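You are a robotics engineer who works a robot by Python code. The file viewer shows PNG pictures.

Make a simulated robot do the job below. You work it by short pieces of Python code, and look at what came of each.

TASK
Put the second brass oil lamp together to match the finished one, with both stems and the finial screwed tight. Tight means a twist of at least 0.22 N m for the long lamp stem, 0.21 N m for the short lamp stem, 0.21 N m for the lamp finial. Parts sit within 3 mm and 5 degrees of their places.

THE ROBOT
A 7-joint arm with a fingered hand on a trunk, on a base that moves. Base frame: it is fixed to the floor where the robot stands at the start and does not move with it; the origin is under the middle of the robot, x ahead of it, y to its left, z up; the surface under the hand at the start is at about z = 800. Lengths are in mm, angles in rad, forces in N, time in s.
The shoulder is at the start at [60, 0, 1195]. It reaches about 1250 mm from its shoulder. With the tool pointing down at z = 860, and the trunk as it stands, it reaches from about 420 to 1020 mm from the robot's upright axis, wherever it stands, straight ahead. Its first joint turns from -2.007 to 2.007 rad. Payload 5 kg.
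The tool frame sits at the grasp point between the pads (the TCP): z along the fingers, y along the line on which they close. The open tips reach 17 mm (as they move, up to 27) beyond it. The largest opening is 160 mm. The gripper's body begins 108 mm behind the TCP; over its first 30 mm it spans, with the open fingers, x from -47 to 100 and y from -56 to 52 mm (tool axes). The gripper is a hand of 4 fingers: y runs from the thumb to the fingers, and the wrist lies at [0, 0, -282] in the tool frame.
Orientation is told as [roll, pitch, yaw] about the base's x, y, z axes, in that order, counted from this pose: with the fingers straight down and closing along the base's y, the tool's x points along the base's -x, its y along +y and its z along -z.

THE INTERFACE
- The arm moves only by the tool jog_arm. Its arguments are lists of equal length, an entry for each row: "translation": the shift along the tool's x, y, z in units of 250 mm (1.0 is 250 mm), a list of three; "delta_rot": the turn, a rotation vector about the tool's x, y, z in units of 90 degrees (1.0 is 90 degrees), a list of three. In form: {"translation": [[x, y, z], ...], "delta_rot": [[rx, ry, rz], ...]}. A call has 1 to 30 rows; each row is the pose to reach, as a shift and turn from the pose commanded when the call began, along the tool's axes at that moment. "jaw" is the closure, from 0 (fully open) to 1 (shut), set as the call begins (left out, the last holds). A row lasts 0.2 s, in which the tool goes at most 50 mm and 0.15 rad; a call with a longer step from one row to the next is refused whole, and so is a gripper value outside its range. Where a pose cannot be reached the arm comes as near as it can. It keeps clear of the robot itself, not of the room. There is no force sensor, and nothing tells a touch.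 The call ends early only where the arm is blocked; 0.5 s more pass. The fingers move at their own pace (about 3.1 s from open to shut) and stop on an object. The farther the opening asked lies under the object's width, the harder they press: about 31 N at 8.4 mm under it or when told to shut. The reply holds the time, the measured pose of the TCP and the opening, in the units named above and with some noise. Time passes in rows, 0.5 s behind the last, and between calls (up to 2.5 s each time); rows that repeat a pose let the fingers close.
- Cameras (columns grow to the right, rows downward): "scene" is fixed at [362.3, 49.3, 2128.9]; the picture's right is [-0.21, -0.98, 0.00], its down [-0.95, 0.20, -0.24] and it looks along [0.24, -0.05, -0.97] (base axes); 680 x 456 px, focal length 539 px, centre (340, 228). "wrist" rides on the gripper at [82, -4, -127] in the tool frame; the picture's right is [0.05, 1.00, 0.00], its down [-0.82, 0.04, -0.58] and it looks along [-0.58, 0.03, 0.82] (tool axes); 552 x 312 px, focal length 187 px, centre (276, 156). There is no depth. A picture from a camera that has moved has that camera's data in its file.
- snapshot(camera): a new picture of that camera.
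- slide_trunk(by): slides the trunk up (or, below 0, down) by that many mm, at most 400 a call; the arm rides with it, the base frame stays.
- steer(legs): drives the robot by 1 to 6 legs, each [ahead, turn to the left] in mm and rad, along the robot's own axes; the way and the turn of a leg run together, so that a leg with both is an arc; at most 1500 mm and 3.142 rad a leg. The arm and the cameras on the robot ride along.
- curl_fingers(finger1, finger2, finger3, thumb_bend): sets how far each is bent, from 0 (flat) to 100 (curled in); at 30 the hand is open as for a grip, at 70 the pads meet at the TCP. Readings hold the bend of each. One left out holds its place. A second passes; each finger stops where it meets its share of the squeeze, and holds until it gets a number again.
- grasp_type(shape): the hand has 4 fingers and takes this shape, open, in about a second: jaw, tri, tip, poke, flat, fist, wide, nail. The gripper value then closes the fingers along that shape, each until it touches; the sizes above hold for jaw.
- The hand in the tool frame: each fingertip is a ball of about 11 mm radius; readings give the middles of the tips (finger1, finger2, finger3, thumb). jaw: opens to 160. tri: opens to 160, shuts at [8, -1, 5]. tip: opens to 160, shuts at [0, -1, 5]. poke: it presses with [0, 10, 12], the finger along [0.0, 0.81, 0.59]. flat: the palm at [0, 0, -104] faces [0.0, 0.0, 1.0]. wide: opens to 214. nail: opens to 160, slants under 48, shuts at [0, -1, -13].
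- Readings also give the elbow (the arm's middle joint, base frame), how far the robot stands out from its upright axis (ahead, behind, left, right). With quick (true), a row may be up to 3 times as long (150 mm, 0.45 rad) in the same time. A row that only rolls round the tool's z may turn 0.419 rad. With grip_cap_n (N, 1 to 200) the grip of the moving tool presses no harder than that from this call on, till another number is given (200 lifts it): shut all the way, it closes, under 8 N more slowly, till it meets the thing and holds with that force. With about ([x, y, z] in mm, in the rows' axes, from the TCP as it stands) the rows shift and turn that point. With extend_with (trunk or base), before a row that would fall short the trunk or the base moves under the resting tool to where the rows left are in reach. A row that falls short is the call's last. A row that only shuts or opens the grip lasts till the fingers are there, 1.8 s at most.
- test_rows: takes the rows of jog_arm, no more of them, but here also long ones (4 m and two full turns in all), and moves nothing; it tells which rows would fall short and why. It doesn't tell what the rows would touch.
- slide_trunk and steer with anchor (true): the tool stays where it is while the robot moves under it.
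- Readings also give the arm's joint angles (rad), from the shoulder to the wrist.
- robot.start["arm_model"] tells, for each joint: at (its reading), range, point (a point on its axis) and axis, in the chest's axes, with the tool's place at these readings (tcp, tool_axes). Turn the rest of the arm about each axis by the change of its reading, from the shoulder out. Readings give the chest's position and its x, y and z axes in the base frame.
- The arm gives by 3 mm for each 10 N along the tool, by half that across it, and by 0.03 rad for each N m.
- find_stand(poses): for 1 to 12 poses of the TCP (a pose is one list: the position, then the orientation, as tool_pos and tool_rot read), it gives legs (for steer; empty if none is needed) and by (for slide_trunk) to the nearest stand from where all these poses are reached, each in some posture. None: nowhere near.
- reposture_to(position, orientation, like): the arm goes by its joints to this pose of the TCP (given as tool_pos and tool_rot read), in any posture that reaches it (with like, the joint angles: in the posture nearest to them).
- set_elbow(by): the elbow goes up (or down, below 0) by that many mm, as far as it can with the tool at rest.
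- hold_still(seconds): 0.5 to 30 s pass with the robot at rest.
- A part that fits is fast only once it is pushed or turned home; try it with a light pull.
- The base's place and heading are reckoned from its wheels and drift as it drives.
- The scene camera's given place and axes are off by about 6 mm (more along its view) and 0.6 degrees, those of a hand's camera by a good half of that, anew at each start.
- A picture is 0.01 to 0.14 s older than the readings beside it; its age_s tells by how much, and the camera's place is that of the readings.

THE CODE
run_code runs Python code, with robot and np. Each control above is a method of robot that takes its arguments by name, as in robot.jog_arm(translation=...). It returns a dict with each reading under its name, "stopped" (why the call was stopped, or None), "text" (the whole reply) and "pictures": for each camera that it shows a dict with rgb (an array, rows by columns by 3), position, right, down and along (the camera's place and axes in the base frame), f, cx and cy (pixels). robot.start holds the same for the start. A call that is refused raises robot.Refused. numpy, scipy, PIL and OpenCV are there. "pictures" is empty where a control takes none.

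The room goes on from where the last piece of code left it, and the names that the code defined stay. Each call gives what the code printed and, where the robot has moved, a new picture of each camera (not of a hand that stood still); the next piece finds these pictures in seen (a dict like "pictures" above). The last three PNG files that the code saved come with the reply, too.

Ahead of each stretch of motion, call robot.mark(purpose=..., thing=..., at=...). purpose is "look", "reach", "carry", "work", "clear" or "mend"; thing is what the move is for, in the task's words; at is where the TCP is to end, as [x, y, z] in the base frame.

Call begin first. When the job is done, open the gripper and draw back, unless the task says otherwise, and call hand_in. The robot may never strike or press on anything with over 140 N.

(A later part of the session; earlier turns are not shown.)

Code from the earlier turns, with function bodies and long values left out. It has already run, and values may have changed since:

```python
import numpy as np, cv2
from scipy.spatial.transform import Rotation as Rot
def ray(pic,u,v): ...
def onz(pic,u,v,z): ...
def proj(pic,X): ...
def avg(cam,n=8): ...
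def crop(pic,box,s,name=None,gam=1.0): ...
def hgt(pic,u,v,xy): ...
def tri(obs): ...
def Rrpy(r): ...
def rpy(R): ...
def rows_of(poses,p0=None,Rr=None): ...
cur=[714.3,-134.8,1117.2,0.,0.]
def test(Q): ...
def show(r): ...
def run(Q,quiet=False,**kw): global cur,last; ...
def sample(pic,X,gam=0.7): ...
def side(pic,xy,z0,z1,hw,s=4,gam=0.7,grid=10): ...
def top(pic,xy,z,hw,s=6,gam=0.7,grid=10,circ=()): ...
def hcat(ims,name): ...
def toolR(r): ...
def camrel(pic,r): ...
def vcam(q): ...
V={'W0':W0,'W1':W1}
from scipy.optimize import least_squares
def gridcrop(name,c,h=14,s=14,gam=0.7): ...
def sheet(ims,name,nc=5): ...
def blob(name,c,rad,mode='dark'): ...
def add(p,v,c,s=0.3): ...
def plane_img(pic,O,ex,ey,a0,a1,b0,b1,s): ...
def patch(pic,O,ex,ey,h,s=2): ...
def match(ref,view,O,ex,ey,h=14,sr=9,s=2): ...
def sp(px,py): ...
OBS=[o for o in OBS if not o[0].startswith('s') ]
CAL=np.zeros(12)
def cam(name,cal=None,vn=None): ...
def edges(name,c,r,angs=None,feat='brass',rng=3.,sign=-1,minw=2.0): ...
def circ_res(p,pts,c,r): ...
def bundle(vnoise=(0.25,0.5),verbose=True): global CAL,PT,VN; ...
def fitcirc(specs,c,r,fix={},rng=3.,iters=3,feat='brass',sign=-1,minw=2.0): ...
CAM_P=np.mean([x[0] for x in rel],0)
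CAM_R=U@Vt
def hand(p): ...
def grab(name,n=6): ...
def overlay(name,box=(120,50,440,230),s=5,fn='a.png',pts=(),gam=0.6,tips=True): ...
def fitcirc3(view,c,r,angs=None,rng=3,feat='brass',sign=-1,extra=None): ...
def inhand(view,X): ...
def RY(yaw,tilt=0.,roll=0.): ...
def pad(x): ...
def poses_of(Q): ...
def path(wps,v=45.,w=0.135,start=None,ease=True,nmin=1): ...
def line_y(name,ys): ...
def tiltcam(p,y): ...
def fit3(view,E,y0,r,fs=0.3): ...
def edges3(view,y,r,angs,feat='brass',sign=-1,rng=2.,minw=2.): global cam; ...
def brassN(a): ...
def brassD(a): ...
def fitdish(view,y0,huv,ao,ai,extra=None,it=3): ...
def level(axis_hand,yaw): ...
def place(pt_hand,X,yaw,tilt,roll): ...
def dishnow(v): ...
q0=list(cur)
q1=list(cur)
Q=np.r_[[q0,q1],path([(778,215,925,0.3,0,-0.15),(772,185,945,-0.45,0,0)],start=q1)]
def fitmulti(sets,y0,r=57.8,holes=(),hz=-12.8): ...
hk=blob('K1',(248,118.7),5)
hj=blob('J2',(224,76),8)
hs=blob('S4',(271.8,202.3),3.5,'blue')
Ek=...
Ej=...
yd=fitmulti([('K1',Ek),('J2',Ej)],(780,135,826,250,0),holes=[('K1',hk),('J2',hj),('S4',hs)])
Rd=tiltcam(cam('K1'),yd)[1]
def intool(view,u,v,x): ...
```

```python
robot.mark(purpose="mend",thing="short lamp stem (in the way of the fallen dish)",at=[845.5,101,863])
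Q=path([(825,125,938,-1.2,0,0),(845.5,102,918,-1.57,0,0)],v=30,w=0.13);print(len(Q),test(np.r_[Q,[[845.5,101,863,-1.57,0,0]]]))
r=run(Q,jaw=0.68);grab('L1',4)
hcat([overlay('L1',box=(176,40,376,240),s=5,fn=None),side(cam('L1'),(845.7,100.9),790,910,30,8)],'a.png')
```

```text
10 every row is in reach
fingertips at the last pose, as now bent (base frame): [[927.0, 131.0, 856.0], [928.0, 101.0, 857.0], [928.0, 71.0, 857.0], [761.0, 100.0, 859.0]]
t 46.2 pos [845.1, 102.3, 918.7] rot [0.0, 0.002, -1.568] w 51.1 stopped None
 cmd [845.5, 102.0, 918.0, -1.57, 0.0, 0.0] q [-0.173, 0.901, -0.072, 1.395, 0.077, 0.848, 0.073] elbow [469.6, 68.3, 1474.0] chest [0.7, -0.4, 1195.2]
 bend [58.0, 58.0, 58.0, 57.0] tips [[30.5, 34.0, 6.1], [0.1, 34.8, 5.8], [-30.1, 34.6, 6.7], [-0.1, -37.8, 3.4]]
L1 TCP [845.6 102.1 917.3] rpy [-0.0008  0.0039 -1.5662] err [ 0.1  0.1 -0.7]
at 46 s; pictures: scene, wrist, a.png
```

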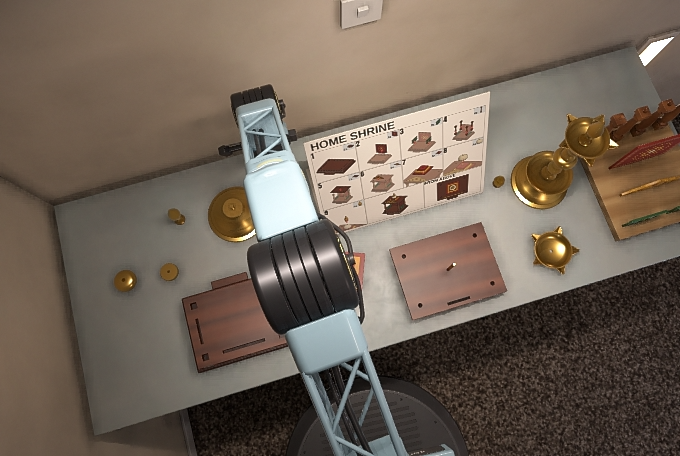

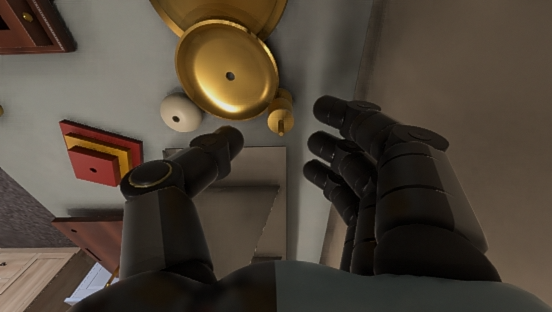

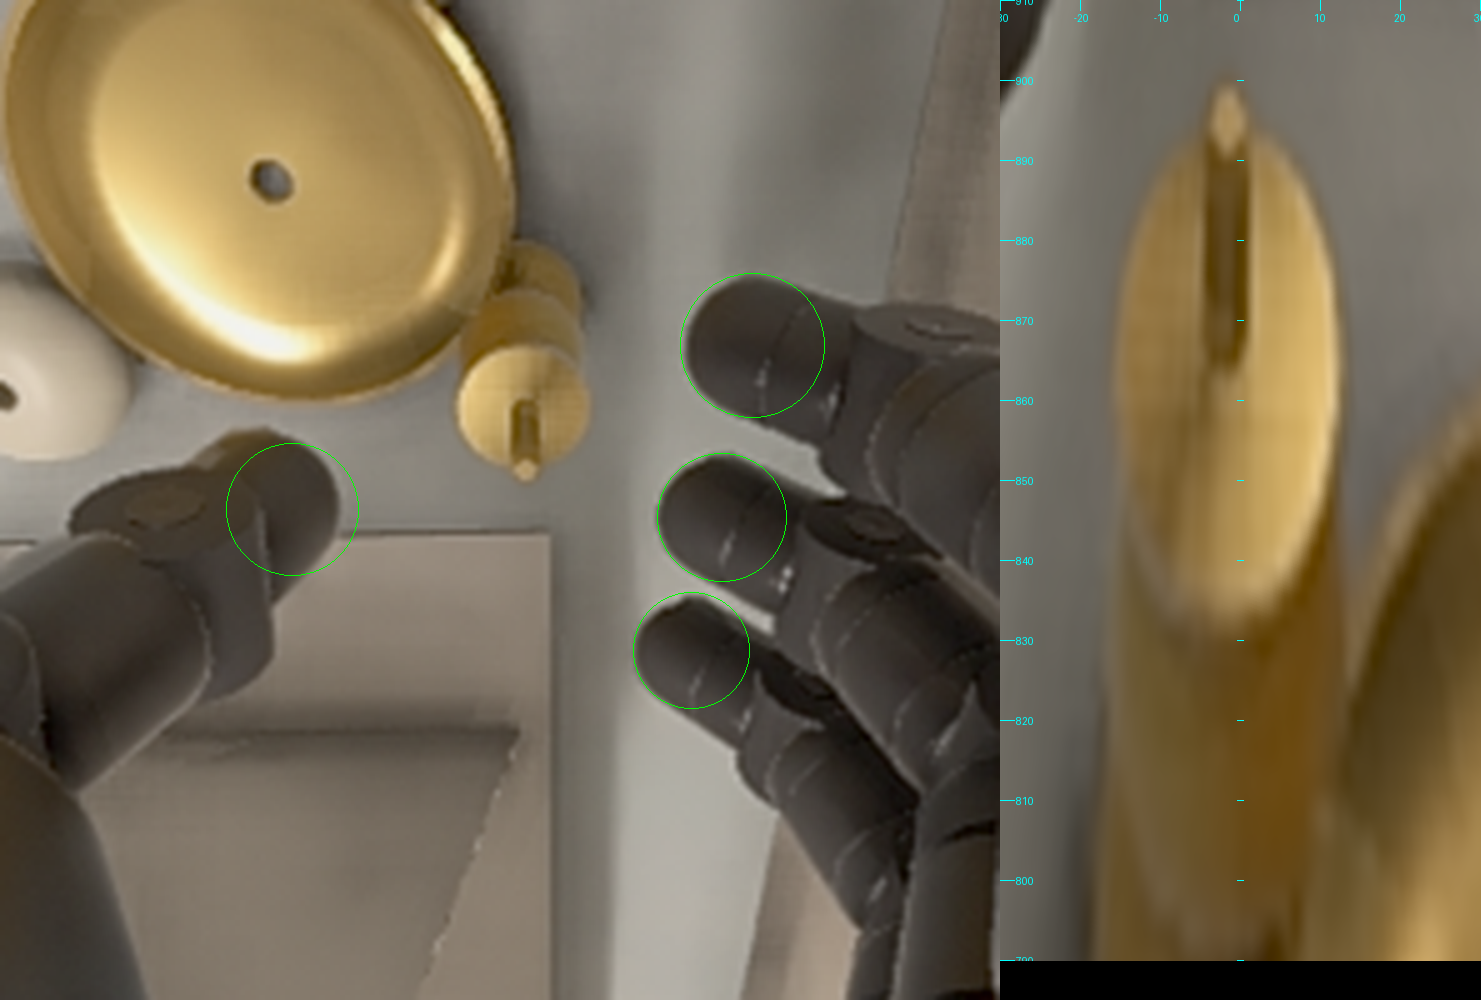

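```python
print(tri([(cam('K1'),130+566/5-.5,20+850/5-.5),(cam('J2'),120+105/6-.5,810/6-.5),(cam('L1'),176+526/5-.5,40+470/5-.5)]))
print(tri([(cam('K1'),130+580/5-.5,20+786/5-.5),(cam('J2'),120+233/6-.5,743/6-.5),(cam('L1'),176+524/5-.5,40+408/5-.5)]))
r=run(path([(847.6,101.5,862,-1.57,0,0)],v=18));grab('L2',2)
overlay('L2',box=(176,40,376,240),s=5,fn='a.png',pts=[(846.5,101,z) for z in (801,841,857,869,896)])
```

```text
(array([847.1, 100.3, 895. ]), [[0.2, 0.0], [0.7, 0.1], [-0.2, 0.7]])
(array([847.2, 100.6, 868.6]), [[0.2, -0.1], [0.4, 0.2], [-0.1, 0.7]])
t 47.6 pos [847.8, 100.6, 862.1] rot [0.0, 0.002, -1.566] w 51.4 stopped None
 cmd [847.6, 101.5, 862.0, -1.57, 0.0, 0.0] q [-0.168, 0.976, -0.065, 1.384, 0.079, 0.784, 0.068] elbow [491.6, 70.6, 1437.2] chest [0.7, -0.4, 1195.2]
 bend [57.0, 57.0, 57.0, 57.0] tips [[30.0, 36.1, 5.8], [-0.6, 36.4, 5.4], [-29.9, 36.3, 6.3], [-0.1, -39.0, 3.6]]
L2 TCP [847.6 100.9 860.4] rpy [-0.0003  0.0007 -1.5647] err [ 0.  -0.6 -1.6]
at 48 s; pictures: scene, wrist, a.png
```

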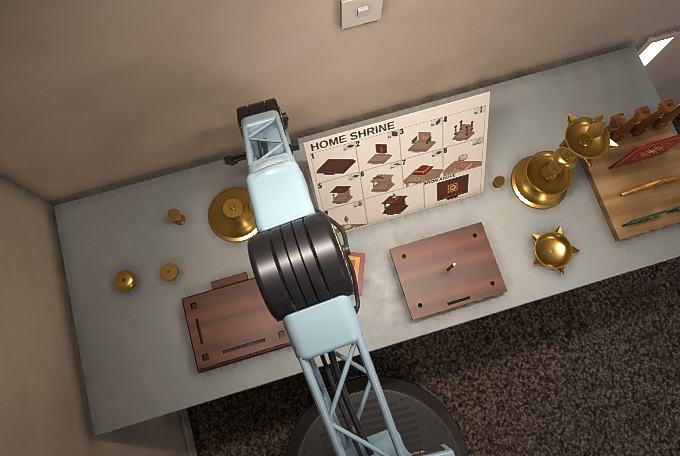

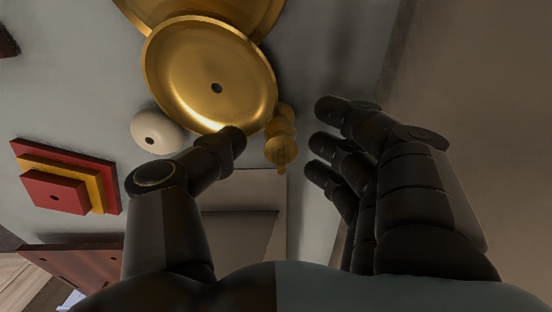

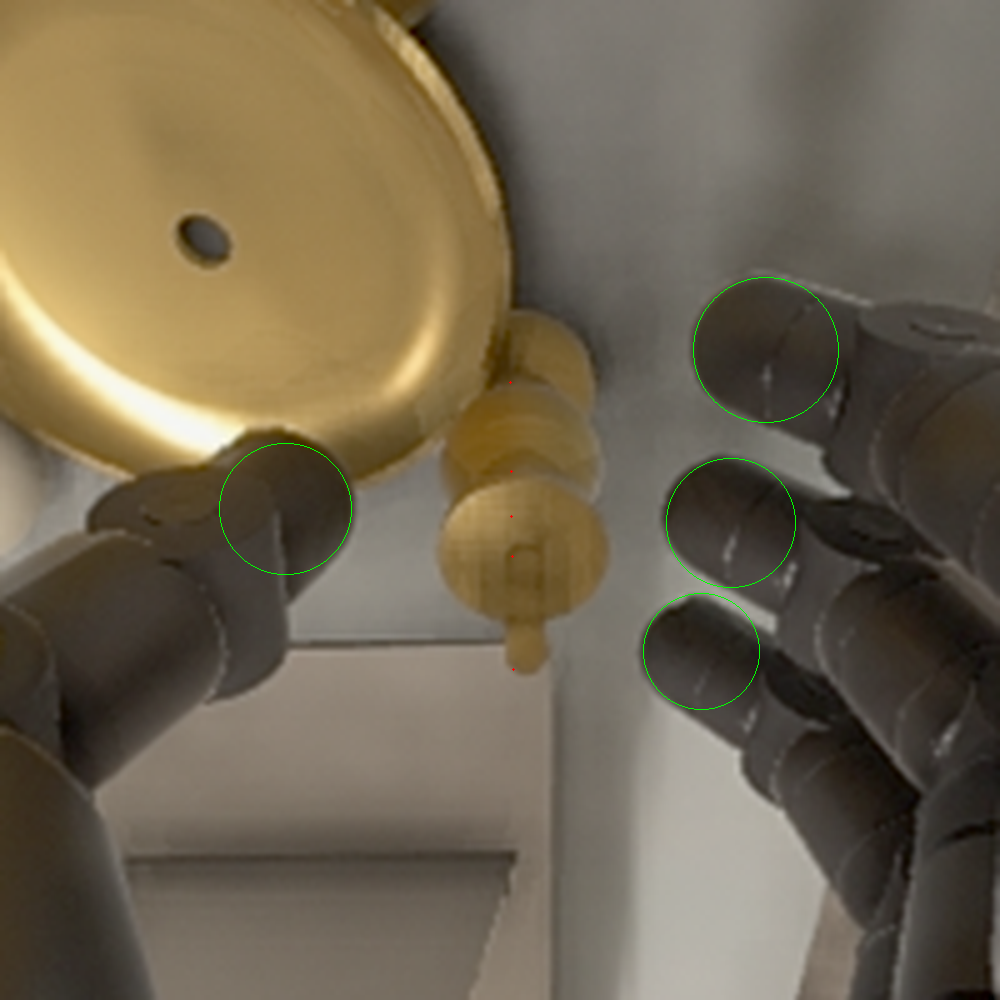

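```python
q=[848.8,101.5,862,-1.57,0,0]
r=run([q]*9,jaw=1.0,grip_cap_n=12);grab('L3',2)
overlay('L3',box=(176,40,376,240),s=5,fn='a.png',pts=[(848.3,101,z) for z in (801,841,857,869,896)])
```

```text
t 49.9 pos [850.0, 100.7, 861.8] rot [0.002, 0.002, -1.566] w 11.9 stopped None
 cmd [848.8, 101.5, 862.0, -1.57, 0.0, 0.0] q [-0.166, 0.979, -0.065, 1.379, 0.079, 0.785, 0.068] elbow [495.9, 68.0, 1438.2] chest [0.9, -0.4, 1195.2]
 bend [71.0, 65.0, 70.0, 66.0] tips [[30.0, 7.1, 6.1], [-0.6, 20.0, 6.3], [-29.8, 10.7, 5.0], [-0.1, -23.6, 4.0]]
L3 TCP [849.8 101.9 861.5] rpy [-0.002   0.0028 -1.5637] err [ 1.   0.4 -0.5]
at 50 s; pictures: scene, wrist, a.png
```

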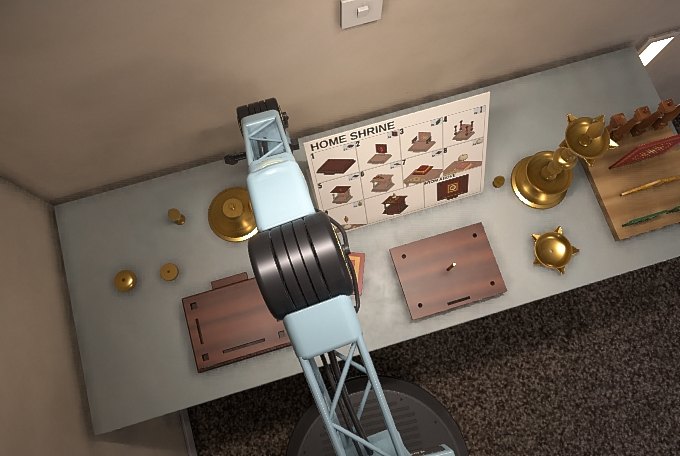

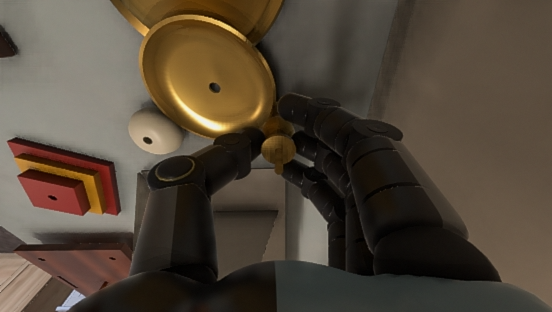

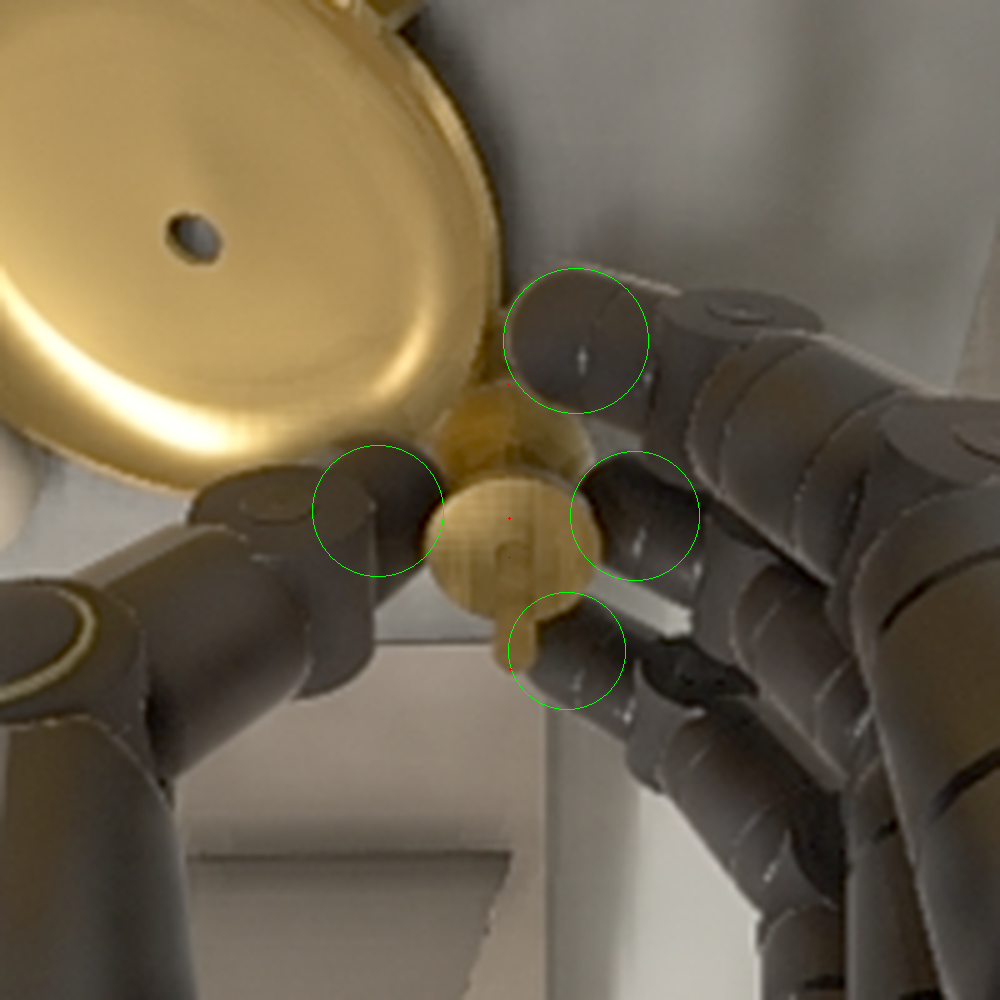

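```python
Y=-1.57
Q=np.r_[[[852,100,863,Y,0,0],[857,98,864.5,Y,0,0],[861,97,868,Y,0,0]],path([(861,100,895,Y),(830,110,922,Y),(680,115,920,Y),(648,115,895,Y),(645,115,868,Y)],start=[861,97,868,Y],v=36)]
r=run(Q);grab('M1',2)
overlay('M1',box=(176,40,376,240),s=5,fn='a.png')
```

```text
t 53.0 pos [643.9, 115.2, 866.6] rot [0.002, 0.002, -1.566] w 6.7 stopped None
 cmd [645.0, 115.0, 868.0, -1.57, 0.0, 0.0] q [-0.237, 0.709, -0.052, 1.991, 0.082, 0.442, 0.117] elbow [410.5, 81.8, 1545.9] chest [1.0, -0.3, 1195.2]
 bend [74.0, 65.0, 73.0, 67.0] tips [[30.2, -1.7, 3.7], [0.3, 21.1, 7.0], [-29.5, 4.1, 4.3], [0.1, -16.4, 2.5]]
M1 TCP [645.6 116.4 867.1] rpy [ 0.0012  0.0015 -1.5649] err [ 0.6  1.4 -0.9]
at 53 s; pictures: scene, wrist, a.png
```

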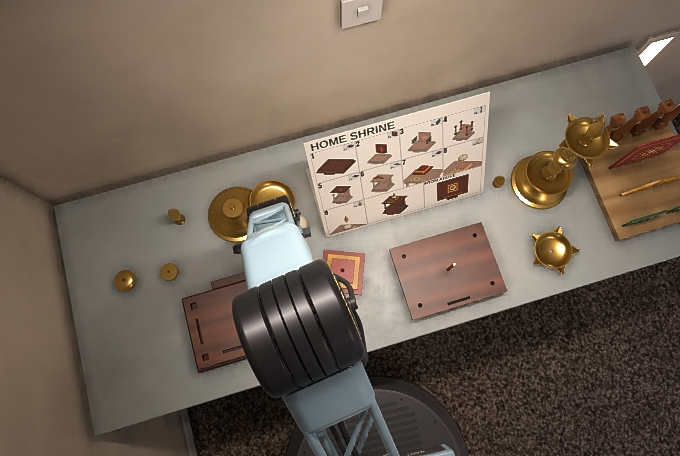

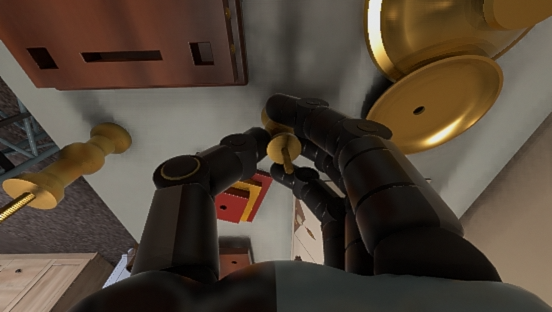

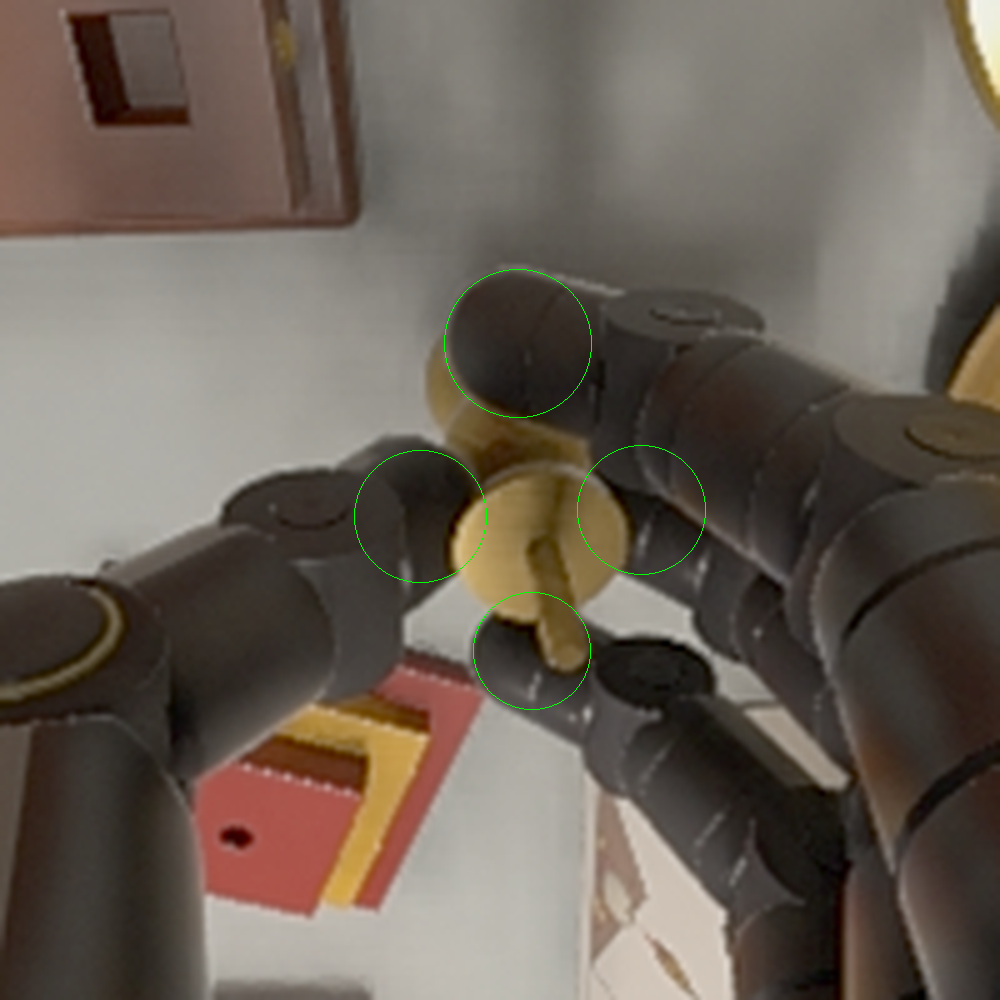

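```python
a=intool('M1',176+567/5-.5,40+652/5-.5,0.5);b=intool('M1',176+540/5-.5,40+545/5-.5,0.5);print(a,b,np.linalg.norm(a-b))
print(intool('L3',176+515/5-.5,40+655/5-.5,0.5),intool('L3',176+513/5-.5,40+548/5-.5,0.5))
ax=(a-b)/np.linalg.norm(a-b);foot=b-ax*67.6;print(ax*1000,foot)
ti,ro=level(ax,Y);q=place(foot,(643,116,800.8),Y,ti,ro);print(np.round(q,3))
q0=place(foot,(641,116,806),Y,ti*.6,ro*.6)
r=run(np.r_[[q0],path([q],start=q0,v=2.5,ease=False)]);grab('M2',2)
overlay('M2',box=(176,40,376,240),s=5,fn='a.png')
```

```text
[  0.5   6.1 -32.1] [ 0.5  3.3 -5.5] 26.70866259905218
[  0.5  -1.  -33.1] [ 0.5 -1.1 -6.7]
[   0.   107.1 -994.3] [ 0.5 -4.  61.7]
[640.3 115.5 862.6  -1.6  -0.    0.1]
t 54.2 pos [638.7, 115.3, 862.3] rot [0.106, -0.001, -1.572] w 6.7 stopped None
 cmd [640.342, 115.498, 862.553, -1.57, -0.0, 0.107] q [-0.271, 0.688, -0.073, 2.073, 0.08, 0.281, 0.141] elbow [397.8, 88.7, 1552.0] chest [1.1, -0.5, 1195.2]
 bend [74.0, 65.0, 73.0, 67.0] tips [[30.2, -1.7, 3.7], [0.1, 20.1, 6.4], [-29.5, 4.1, 4.3], [0.1, -16.4, 2.5]]
M2 TCP [640.7 115.9 862.3] rpy [ 0.1034 -0.0039 -1.5723] err [ 0.3  0.4 -0.3]
at 54 s; pictures: scene, wrist, a.png
```

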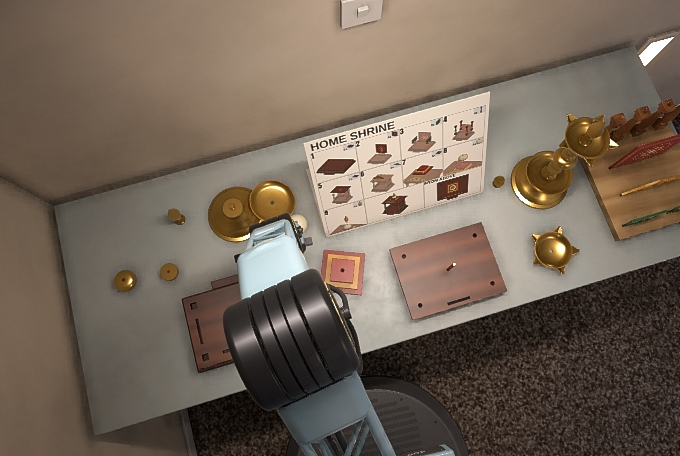

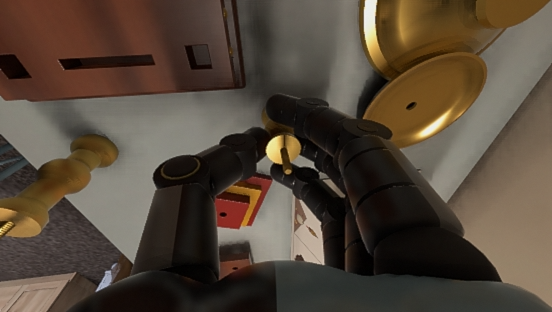

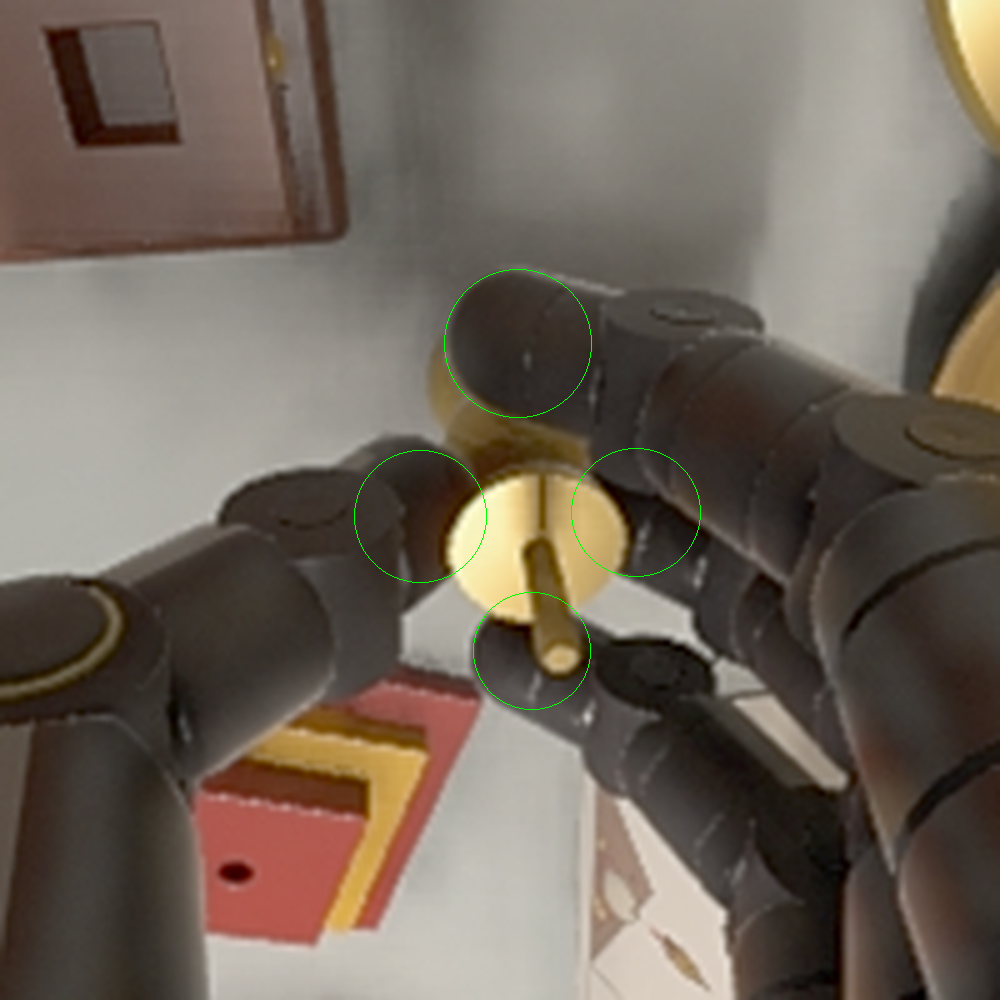

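```python
r=run([cur],jaw=0.66,quiet=True);print(r['clock'],r['fingertips'])
robot.mark(purpose="mend",thing="lamp drip dish",at=[786,128,820])
Q=path([(640,116,900,Y,0,0.08),(660,118,926,Y,0,0.04),(760,127,922,Y,0,0),(786,128,880,Y,0,0)],v=32)
r=run(Q,jaw=0.12);grab('N1',4);V['S6']=avg('scene',3)
overlay('N1',box=(120,20,440,220),s=5,fn='a.png')
```

```text
56.3 [[29.5, 36.0, 5.4], [0.2, 39.6, 6.3], [-30.8, 36.8, 6.1], [-0.5, -40.2, 3.6]]
t 58.6 pos [784.6, 128.3, 879.1] rot [0.0, 0.002, -1.572] w 141.2 stopped None
 cmd [786.0, 128.0, 880.0, -1.57, 0.0, 0.0] q [-0.216, 0.866, -0.065, 1.58, 0.077, 0.7, 0.119] elbow [456.3, 85.9, 1486.1] chest [1.0, -0.5, 1195.2]
 bend [35.0, 35.0, 35.0, 35.0] tips [[30.4, 81.0, 6.4], [0.1, 81.1, 7.1], [-29.7, 81.3, 7.0], [-0.1, -83.0, 4.0]]
N1 TCP [787.1 127.  878.9] rpy [-0.0015  0.0002 -1.5731] err [ 1.1 -1.  -1.1]
at 59 s; pictures: scene, wrist, a.png
```

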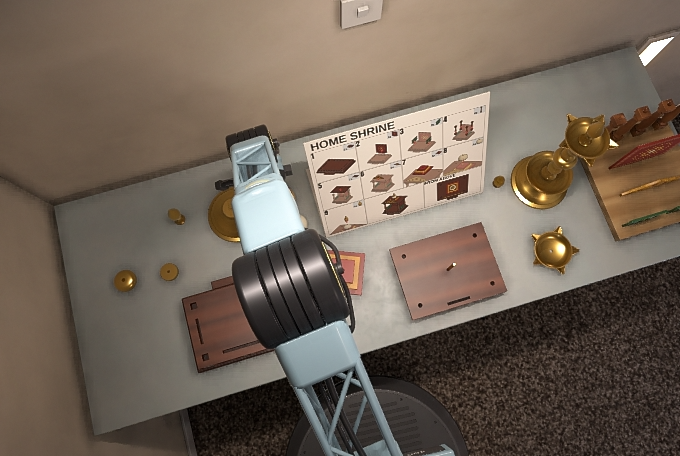

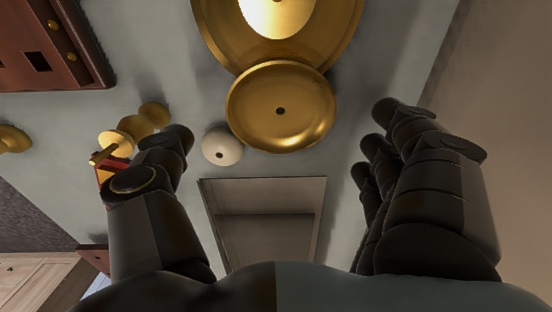

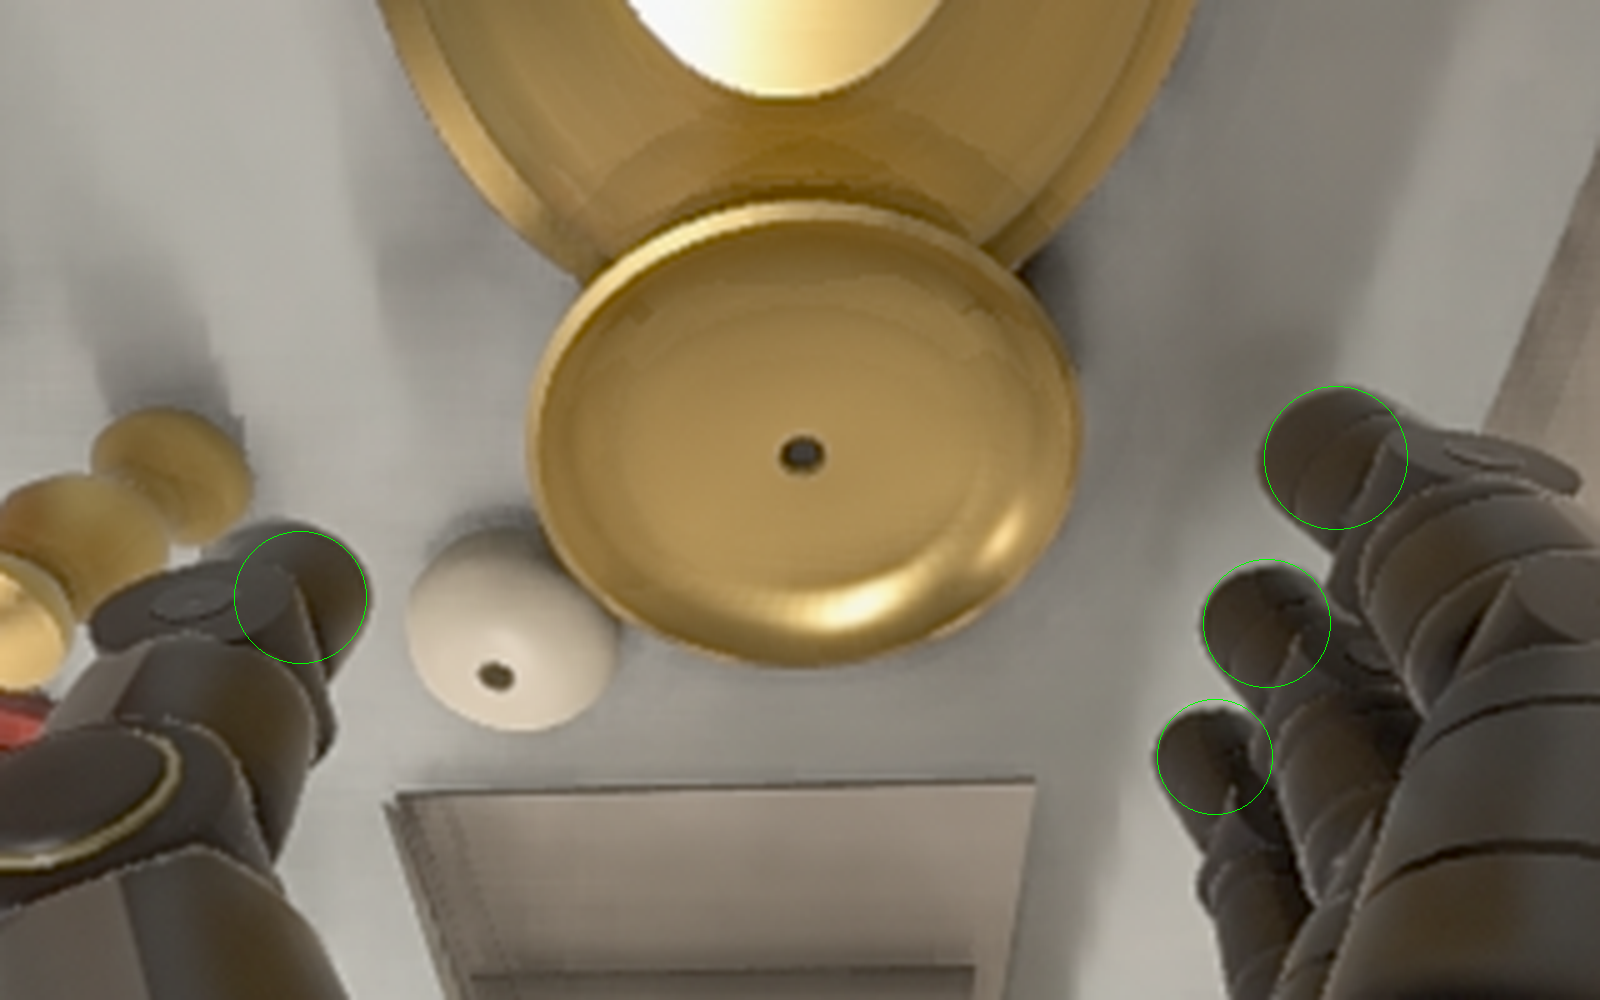

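```python
hn=blob('N1',(280,110.5),6)
En=np.r_[edges3('N1',yd,57.8,np.r_[np.arange(-130,40,4),np.arange(140,200,4)],'brass',-1,3.0),np.array([(810,198),(690,220),(930,218)])/5+(120,20)-.5]
yd2=fitmulti([('N1',En)],yd,holes=[('N1',hn)]);yd3=fitmulti([('N1',En),('K1',Ek)],yd,holes=[('N1',hn),('K1',hk)])
print('dome',onz(cam('N1'),*blob('N1',(219,154.7),6),832.1))
print('base top',fitcirc([('N1',np.arange(-170,-10,4))],(779,223.2,858),24,feat='lum',fix={2:858}))
print('base rim',fitcirc([('N1',np.r_[np.arange(-190,-130,3),np.arange(-40,10,3)])],(779,223.2,809.5),72.2,fix={2:809.5,3:72.2}))
yD=yd3;Rd=tiltcam(cam('N1'),yD)[1]
yaw=np.radians(-112);Rh=RY(yaw,-0.11,0)
# TCP so that dish centre lies on tool axis and lowest ball clears table by 0.5
tips=np.array([[30,59,6.2],[0,66,6.2],[-30,59,6.2],[0,-66,4]])
def tcp_at(dz): return yD[:3]-Rh@np.array([0,0,dz])
for dz in (0,-1,-2,-3):
    T=tcp_at(dz);X=T+tips@Rh.T;Xo=T+np.array([[30,81,6.5],[0,81,6.5],[-30,81,6.5],[0,-83,4]])@Rh.T
    print(dz,T,'z',X[:,2],'depth',-((X-yD[:3])@Rd)[:,2],'r',np.hypot(*((X-yD[:3])@Rd)[:,:2].T),'to base',np.hypot(*(X[:,:2]-(779,223)).T),np.hypot(*(Xo[:,:2]-(779,223)).T))
print(Xo,Rh.T@Rd[:,2]*1000)
```

```text
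[788.6 128.3 823.9 220.5  19.4] med 0.13
[788.4 127.6 823.7 232.5  10.9] med 0.23
dome [719.7  81.6 832.1]
circle [780.66 224.86 858.    24.73] n [39] med res 0.09
base top [780.7 224.9 858.   24.7]
circle [780.9  224.47 809.5   72.2 ] n [29] med res 0.21
base rim [780.9 224.5 809.5  72.2]
0 [788.4 127.6 823.7] z [820.8 817.5 814.2 819.7] depth [ 3.5 -0.2 -2.6 10.3] r [66.4 66.3 66.4 65.3] to base [116.9 138.9 154.   87.2] [136.7 151.1 169.5  92.9]
-1 [788.4 127.7 822.7] z [819.8 816.5 813.3 818.7] depth [ 4.5  0.8 -1.6 11.3] r [66.4 66.4 66.6 65.2] to base [116.8 138.8 153.9  87.1] [136.7 151.  169.5  92.8]
-2 [788.4 127.8 821.7] z [818.8 815.6 812.3 817.7] depth [ 5.5  1.8 -0.6 12.3] r [66.5 66.5 66.7 65.1] to base [116.8 138.8 153.8  87. ] [136.6 151.  169.4  92.7]
-3 [788.5 127.9 820.7] z [817.9 814.6 811.3 816.7] depth [ 6.5  2.8  0.4 13.3] r [66.5 66.6 66.8 65. ] to base [116.7 138.7 153.7  86.9] [136.6 150.9 169.3  92.6]
[[875.  125.9 817.6]
 [863.9  98.2 814.3]
 [852.7  70.6 811. ]
 [711.7 159.4 816.7]] [-101.5   96.3 -990.2]
at 59 s; pictures: none, as the robot has not moved
```

```python
V['S7']=V['S4']
def autoblob(p,v,X,rad_mm,mode='dark',s=0.3):
    c=cam(v);uv=proj(c,X);d=np.linalg.norm(np.array(X)-c['position']);z=(np.array(X)-c['position'])@c['along']
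    rad=max(3,rad_mm*c['f']/z*1.25+1.5);uv2=blob(v,uv,rad,mode);uv2=blob(v,uv2,rad,mode);add(p,v,uv2,s);return gridcrop(v,uv2,12,8)
OBS=[o for o in OBS if o[0] not in('dome2','dish2','roof','stand','stem2','fl2')]
ims=[]
for v in('S4','K1','L1','L2','L3','N1'):ims.append(autoblob('dome2',v,(718.5,80.5,832),4))
for v in('K1','J2','L1','L2','L3'):ims.append(autoblob('dish2',v,(786.5,130.5,815),5.5,s=0.4))
add('dish2','S4',hs,0.3)
X=onz(cam('S1'),342.3,269.7,835)
for v,uv in(('S1',(342,270)),('L1',(92,169)),('L2',(53,197.5)),('M1',(223,207)),('M2',(223,214.5))):
    uv=blob(v,uv,3.5 if v=='S1' else 6);add('roof',v,uv,0.3);ims.append(gridcrop(v,uv,12,8))
for v,box,s,(a,b) in(('A',(140,40),5,(327,606)),('I1',(120,20),5,(55,614)),('J2',(120,0),6,(160,499)),('K1',(130,20),5,(455,748)),('L1',(176,40),5,(551,533)),('L2',(176,40),5,(553,641)),('N1',(120,20),5,(1036,778))):
    uv=np.array(box)+np.array([a,b])/s-.5;add('stand',v,uv,0.5);ims.append(gridcrop(v,uv,12,8))
for v,box,s,(a,b),(c,d) in(('K1',(130,20),5,(566,850),(580,786)),('J2',(120,0),6,(105,810),(233,743)),('L1',(176,40),5,(526,470),(524,408)),('L2',(176,40),5,(526,656),(524,550))):
    add('stem2',v,np.array(box)+np.array([a,b])/s-.5,0.4);add('fl2',v,np.array(box)+np.array([c,d])/s-.5,0.4)
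sheet(ims,'a.png',8)
bundle(vnoise=(0.5,1.2))
```

```text
CAL [-1.2  2.4 -2.8  2.2 -7.1  5.5 -1.2 -0.1  4.9  4.1  4.1  6.3] 
sd [0.6 0.9 0.9 2.2 1.9 1.4 3.  3.7 1.7 2.8 2.3 1.3] rms 0.32886200324463966
ball [668.9 516.7 826.9] [0.8 1.2 1.7] [('S0', [-0.0, -0.1]), ('B', [-0.0, -0.0])]
bowl [ 518.2 -527.5  802.8] [0.8 1.7 1.5] [('S0', [0.0, 0.0]), ('W1', [0.0, 0.0])]
disc [668.4 410.8 815.3] [0.6 0.9 1.7] [('S0', [0.0, 0.1]), ('W0', [-0.0, 0.0]), ('B', [-0.0, -0.0]), ('I1', [0.1, 0.0])]
dish [807.1 551.6 802.7] [0.8 0.7 1.5] [('S0', [-0.0, 0.0]), ('W0', [-0.0, 0.1]), ('C', [-0.0, -0.0])]
dish2 [787.5 130.3 813.9] [0.4 0.4 1.4] [('K1', [0.0, -0.0]), ('J2', [0.1, 0.1]), ('L1', [0.3, 0.1]), ('L2', [-0.2, -0.2]), ('L3', [-0.1, 0.2]), ('S4', [0.1, -0.0])]
dome [720.7  81.4 831.3] [0.5 0.4 1.3] [('S0', [0.1, -0.0]), ('W0', [0.1, 0.0]), ('A', [-0.0, -0.0]), ('B', [0.1, 0.0]), ('I1', [-0.1, -0.0])]
dome2 [719.2  80.2 831.2] [0.5 0.4 1.3] [('S4', [-0.0, 0.1]), ('K1', [0.3, -0.1]), ('L1', [0.1, 0.3]), ('L2', [-0.1, 0.1]), ('L3', [0.1, 0.0]), ('N1', [-0.1, -0.1])]
fl2 [848.3 100.9 869. ] [0.6 0.6 1.4] [('K1', [-0.1, -0.0]), ('J2', [-0.2, -0.0]), ('L1', [0.1, -0.1]), ('L2', [-0.0, -0.1])]
roof [577.7  -5.8 834.5] [0.6 0.6 1.3] [('S1', [-0.1, -0.1]), ('L1', [-0.1, -0.0]), ('L2', [0.1, -0.0]), ('M1', [-0.2, 0.1]), ('M2', [0.1, -0.0])]
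stand [862.   29.4 802. ] [0.7 0.9 1.6] [('A', [-0.2, -0.0]), ('I1', [0.1, -0.2]), ('J2', [-0.4, 0.4]), ('K1', [-0.2, 0.1]), ('L1', [-0.2, -0.3]), ('L2', [0.3, -0.2]), ('N1', [-0.3, 0.1])]
stem2 [848.1 100.7 895.4] [0.6 0.6 1.3] [('K1', [0.0, 0.1]), ('J2', [0.2, -0.1]), ('L1', [0.0, -0.3]), ('L2', [0.0, 0.4])]
{'A': array([-0.25, -0.08, -0.14,  0.12, -0.49, -0.02]), 'B': array([ 0.27, -0.17,  0.35,  0.03,  0.68, -0.38]), 'C': array([-0.02, -0.13, -0.03,  0.17, -0.02,  0.  ]), 'I1': array([ 0.04,  0.03, -0.34,  0.29,  0.14,  0.42]), 'J2': array([-0.14,  0.11,  0.01, -0.21, -0.33, -0.25]), 'K1': array([ 0.44, -0.05,  0.15, -0.05,  0.63,  0.33]), 'L1': array([ 0.51, -0.29,  0.09,  0.13,  0.45, -0.09]), 'L2': array([-0.22,  0.24, -0.22,  0.22,  0.17, -0.16]), 'L3': array([ 0.04,  0.46,  0.21, -0.47,  0.17, -0.19]), 'M1': array([-0.37,  0.2 , -0.16, -0.34, -0.58,  0.06]), 'M2': array([ 0.13, -0.05,  0.05,  0.09,  0.2 , -0.04]), 'N1': array([-0.35, -0.23,  0.  ,  0.28, -0.52,  0.15]), 'W0': array([-0.18,  0.14,  0.09, -0.37, -1.06,  0.37]), 'W1': array([ 0.09, -0.07, -0.11,  0.23,  0.16,  0.07])}
at 59 s; pictures: a.png
```

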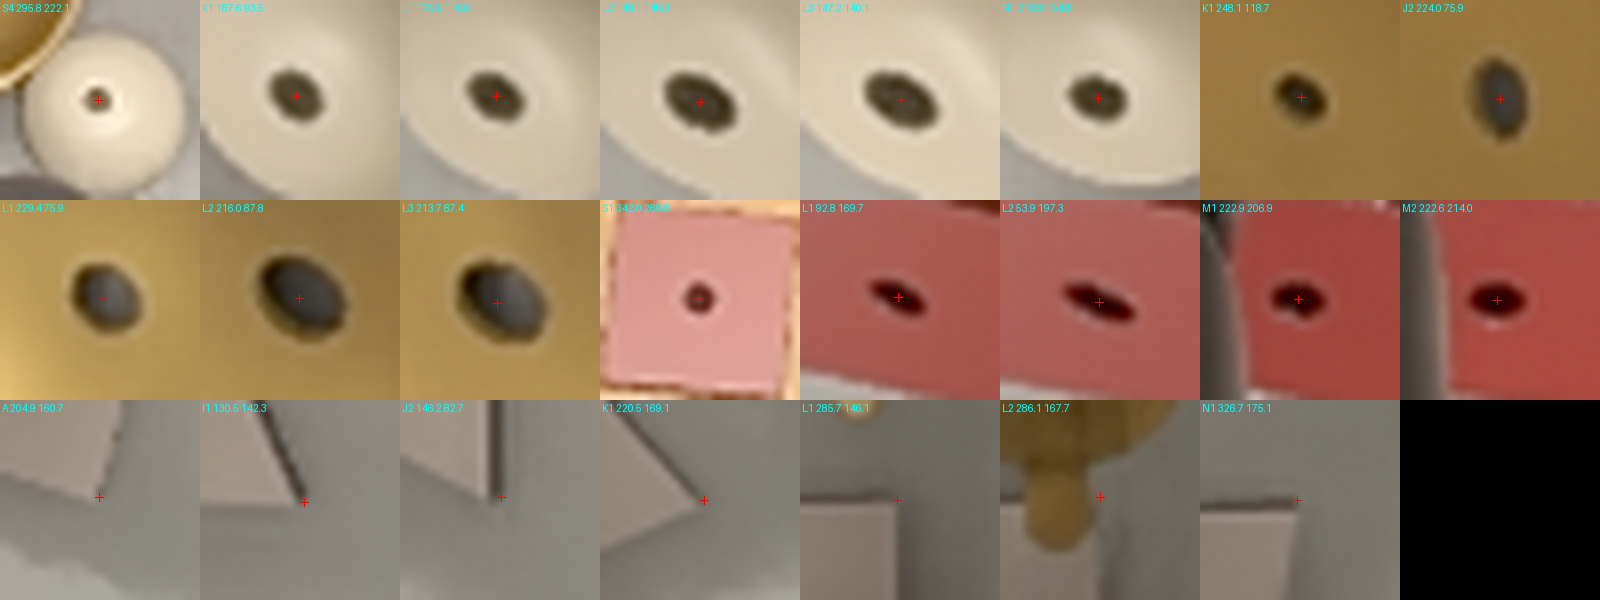

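```python
def camintool():
    return CAM_P+CAM_R@CAL[:3],CAM_R@Rot.from_rotvec(CAL[3:6]*1e-3).as_matrix()
def hand(name):
    c=cam(name);C=np.array([c['right'],c['down'],c['along']]).T;p,Rc=camintool();R=C@Rc.T
    return c['position']-R@p,R
print(camintool()[0])
yD=fitmulti([('N1',En),('K1',Ek),('J2',Ej)],yd,holes=[('N1',hn),('K1',hk),('J2',hj)]);fitmulti([('N1',En)],yd,holes=[('N1',hn)])
Rd=tiltcam(cam('N1'),yD)[1]
fitcirc([('N1',np.arange(-170,-10,4))],(779,223.2,858),24.7,feat='lum',fix={2:858})
bb=fitcirc([('K1',np.arange(-30,230,4)),('N1',np.r_[np.arange(-190,-130,3),np.arange(-40,10,3)])],(779,223.2,809.5),72.2)
bb=fitcirc([('K1',np.arange(-30,230,4)),('N1',np.r_[np.arange(-190,-130,3),np.arange(-40,10,3)])],(779,223.2,809.5),72.2,fix={2:809.5})
for ang,lean in((-10,-.07),(-14,-.06),(-8,-.1)):
    yaw=np.radians(-90+ang);Rh=RY(yaw,lean,0)
    T=yD[:3].copy();X=T+tips@Rh.T;dz=X[:,2].min()-812.3;T=yD[:3]+Rh[:,2]*dz;X=T+tips@Rh.T
    print(ang,lean,T,'z',X[:,2],'depth',-((X-yD[:3])@Rd)[:,2],'to base',np.hypot(*(X[:,:2]-(780,223.5)).T),'axis',Rh.T@Rd[:,2]*1000)
print(hand('N1')[0]-V['N1']['cmd'][:3])
```

```text
[  80.3   -6.1 -131.1]
[788.3 126.9 824.2 237.8  10.1] med 0.22
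[788.4 127.4 824.  222.5  18.8] med 0.13
circle [780.43 223.94 858.    24.78] n [39] med res 0.09
circle [780.68 223.76 806.81  73.1 ] n [65, 29] med res 0.10
circle [780.08 223.52 809.5   72.51] n [65, 29] med res 0.23
-10 -0.07 [788.3 127.1 820.6] z [816.5 814.4 812.3 816.6] depth [11.6  6.4  1.9 10.9] to base [105.  130.1 148.9 101.8] axis [-161.8   50.8 -985.5]
-14 -0.06 [788.3 127.1 820.3] z [815.9 814.1 812.3 816.3] depth [11.1  5.6  1.  12.2] to base [109.2 133.4 151.1  97.6] axis [-167.5   66.7 -983.6]
-8 -0.1 [788.3 127.1 821.5] z [818.3 815.3 812.3 817.5] depth [10.4  6.1  2.3  9.5] to base [102.8 128.3 147.5 103.8] axis [-133.7   42.7 -990.1]
[ 0.7 -0.8 -1.3]
at 59 s; pictures: none, as the robot has not moved
```

```python
Y=np.radians(-93);q=[787.6,127.9,821.6,Y,-0.08,0.014]
r=run(path([(787.6,128.5,850,Y,-0.06,0.01),q],v=20));grab('N2',2)
ah=lambda v,y:(inhand(v,y[:3]),hand(v)[1].T@tiltcam(cam(v),y)[1][:,2]*1000)
def autodish(v,y0,angs,ai=None,hr=7):
    y=np.array(y0,float)
    for rng in (3.5,2.0):
        E=edges3(v,y,57.8,angs,'brass',-1,rng);Ei=edges3(v,y,55.3,ai,'lum',1,2.,1.) if ai is not None else np.zeros((0,2))
        q_=tiltcam(cam(v),y)[0];h=blob(v,proj(q_,(0,0,-12.8)),hr) if hr else None
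        def f(y):
            q_=tiltcam(cam(v),y)[0];o=[circ_res(q_,E,np.zeros(3),57.8)]
            if len(Ei):o.append(circ_res(q_,Ei,np.zeros(3),55.3))
            if hr:o.append(np.repeat(proj(q_,(0,0,-12.8))-h,3))
            return np.concatenate(o)
        s=least_squares(f,y,loss='cauchy',f_scale=0.25);y=s.x
    print('dish',y,len(E),len(Ei),'med %.2f'%np.median(np.abs(s.fun)),'in hand',*ah(v,y));return y
y=autodish('N2',yD,np.r_[np.arange(-160,-20,3),np.arange(-10,40,3),np.arange(150,190,3)],np.arange(50,130,3))
overlay('N2',box=(120,20,440,220),s=5,fn='a.png')
```

```text
t 59.9 pos [787.1, 127.0, 821.0] rot [0.009, 0.079, -1.624] w 141.2 stopped None
 cmd [787.6, 127.9, 821.6, -1.623, -0.08, 0.014] q [-0.147, 0.942, -0.002, 1.583, 0.138, 0.595, 0.084] elbow [483.8, 64.1, 1451.8] chest [0.9, -0.2, 1195.2]
 bend [35.0, 35.0, 35.0, 35.0] tips [[30.4, 81.0, 6.4], [0.1, 81.1, 7.1], [-29.7, 81.3, 7.0], [-0.1, -83.0, 4.0]]
N2 TCP [788.2 129.1 821.4] rpy [ 0.0102  0.0801 -1.6215] err [ 0.6  1.2 -0.2]
dish [787.2 126.7 821.6 239.1   5. ] 75 19 med 0.27 in hand [-2.4 -0.9 -0.4] [-157.8   27.  -987.1]
at 60 s; pictures: scene, wrist, a.png
```

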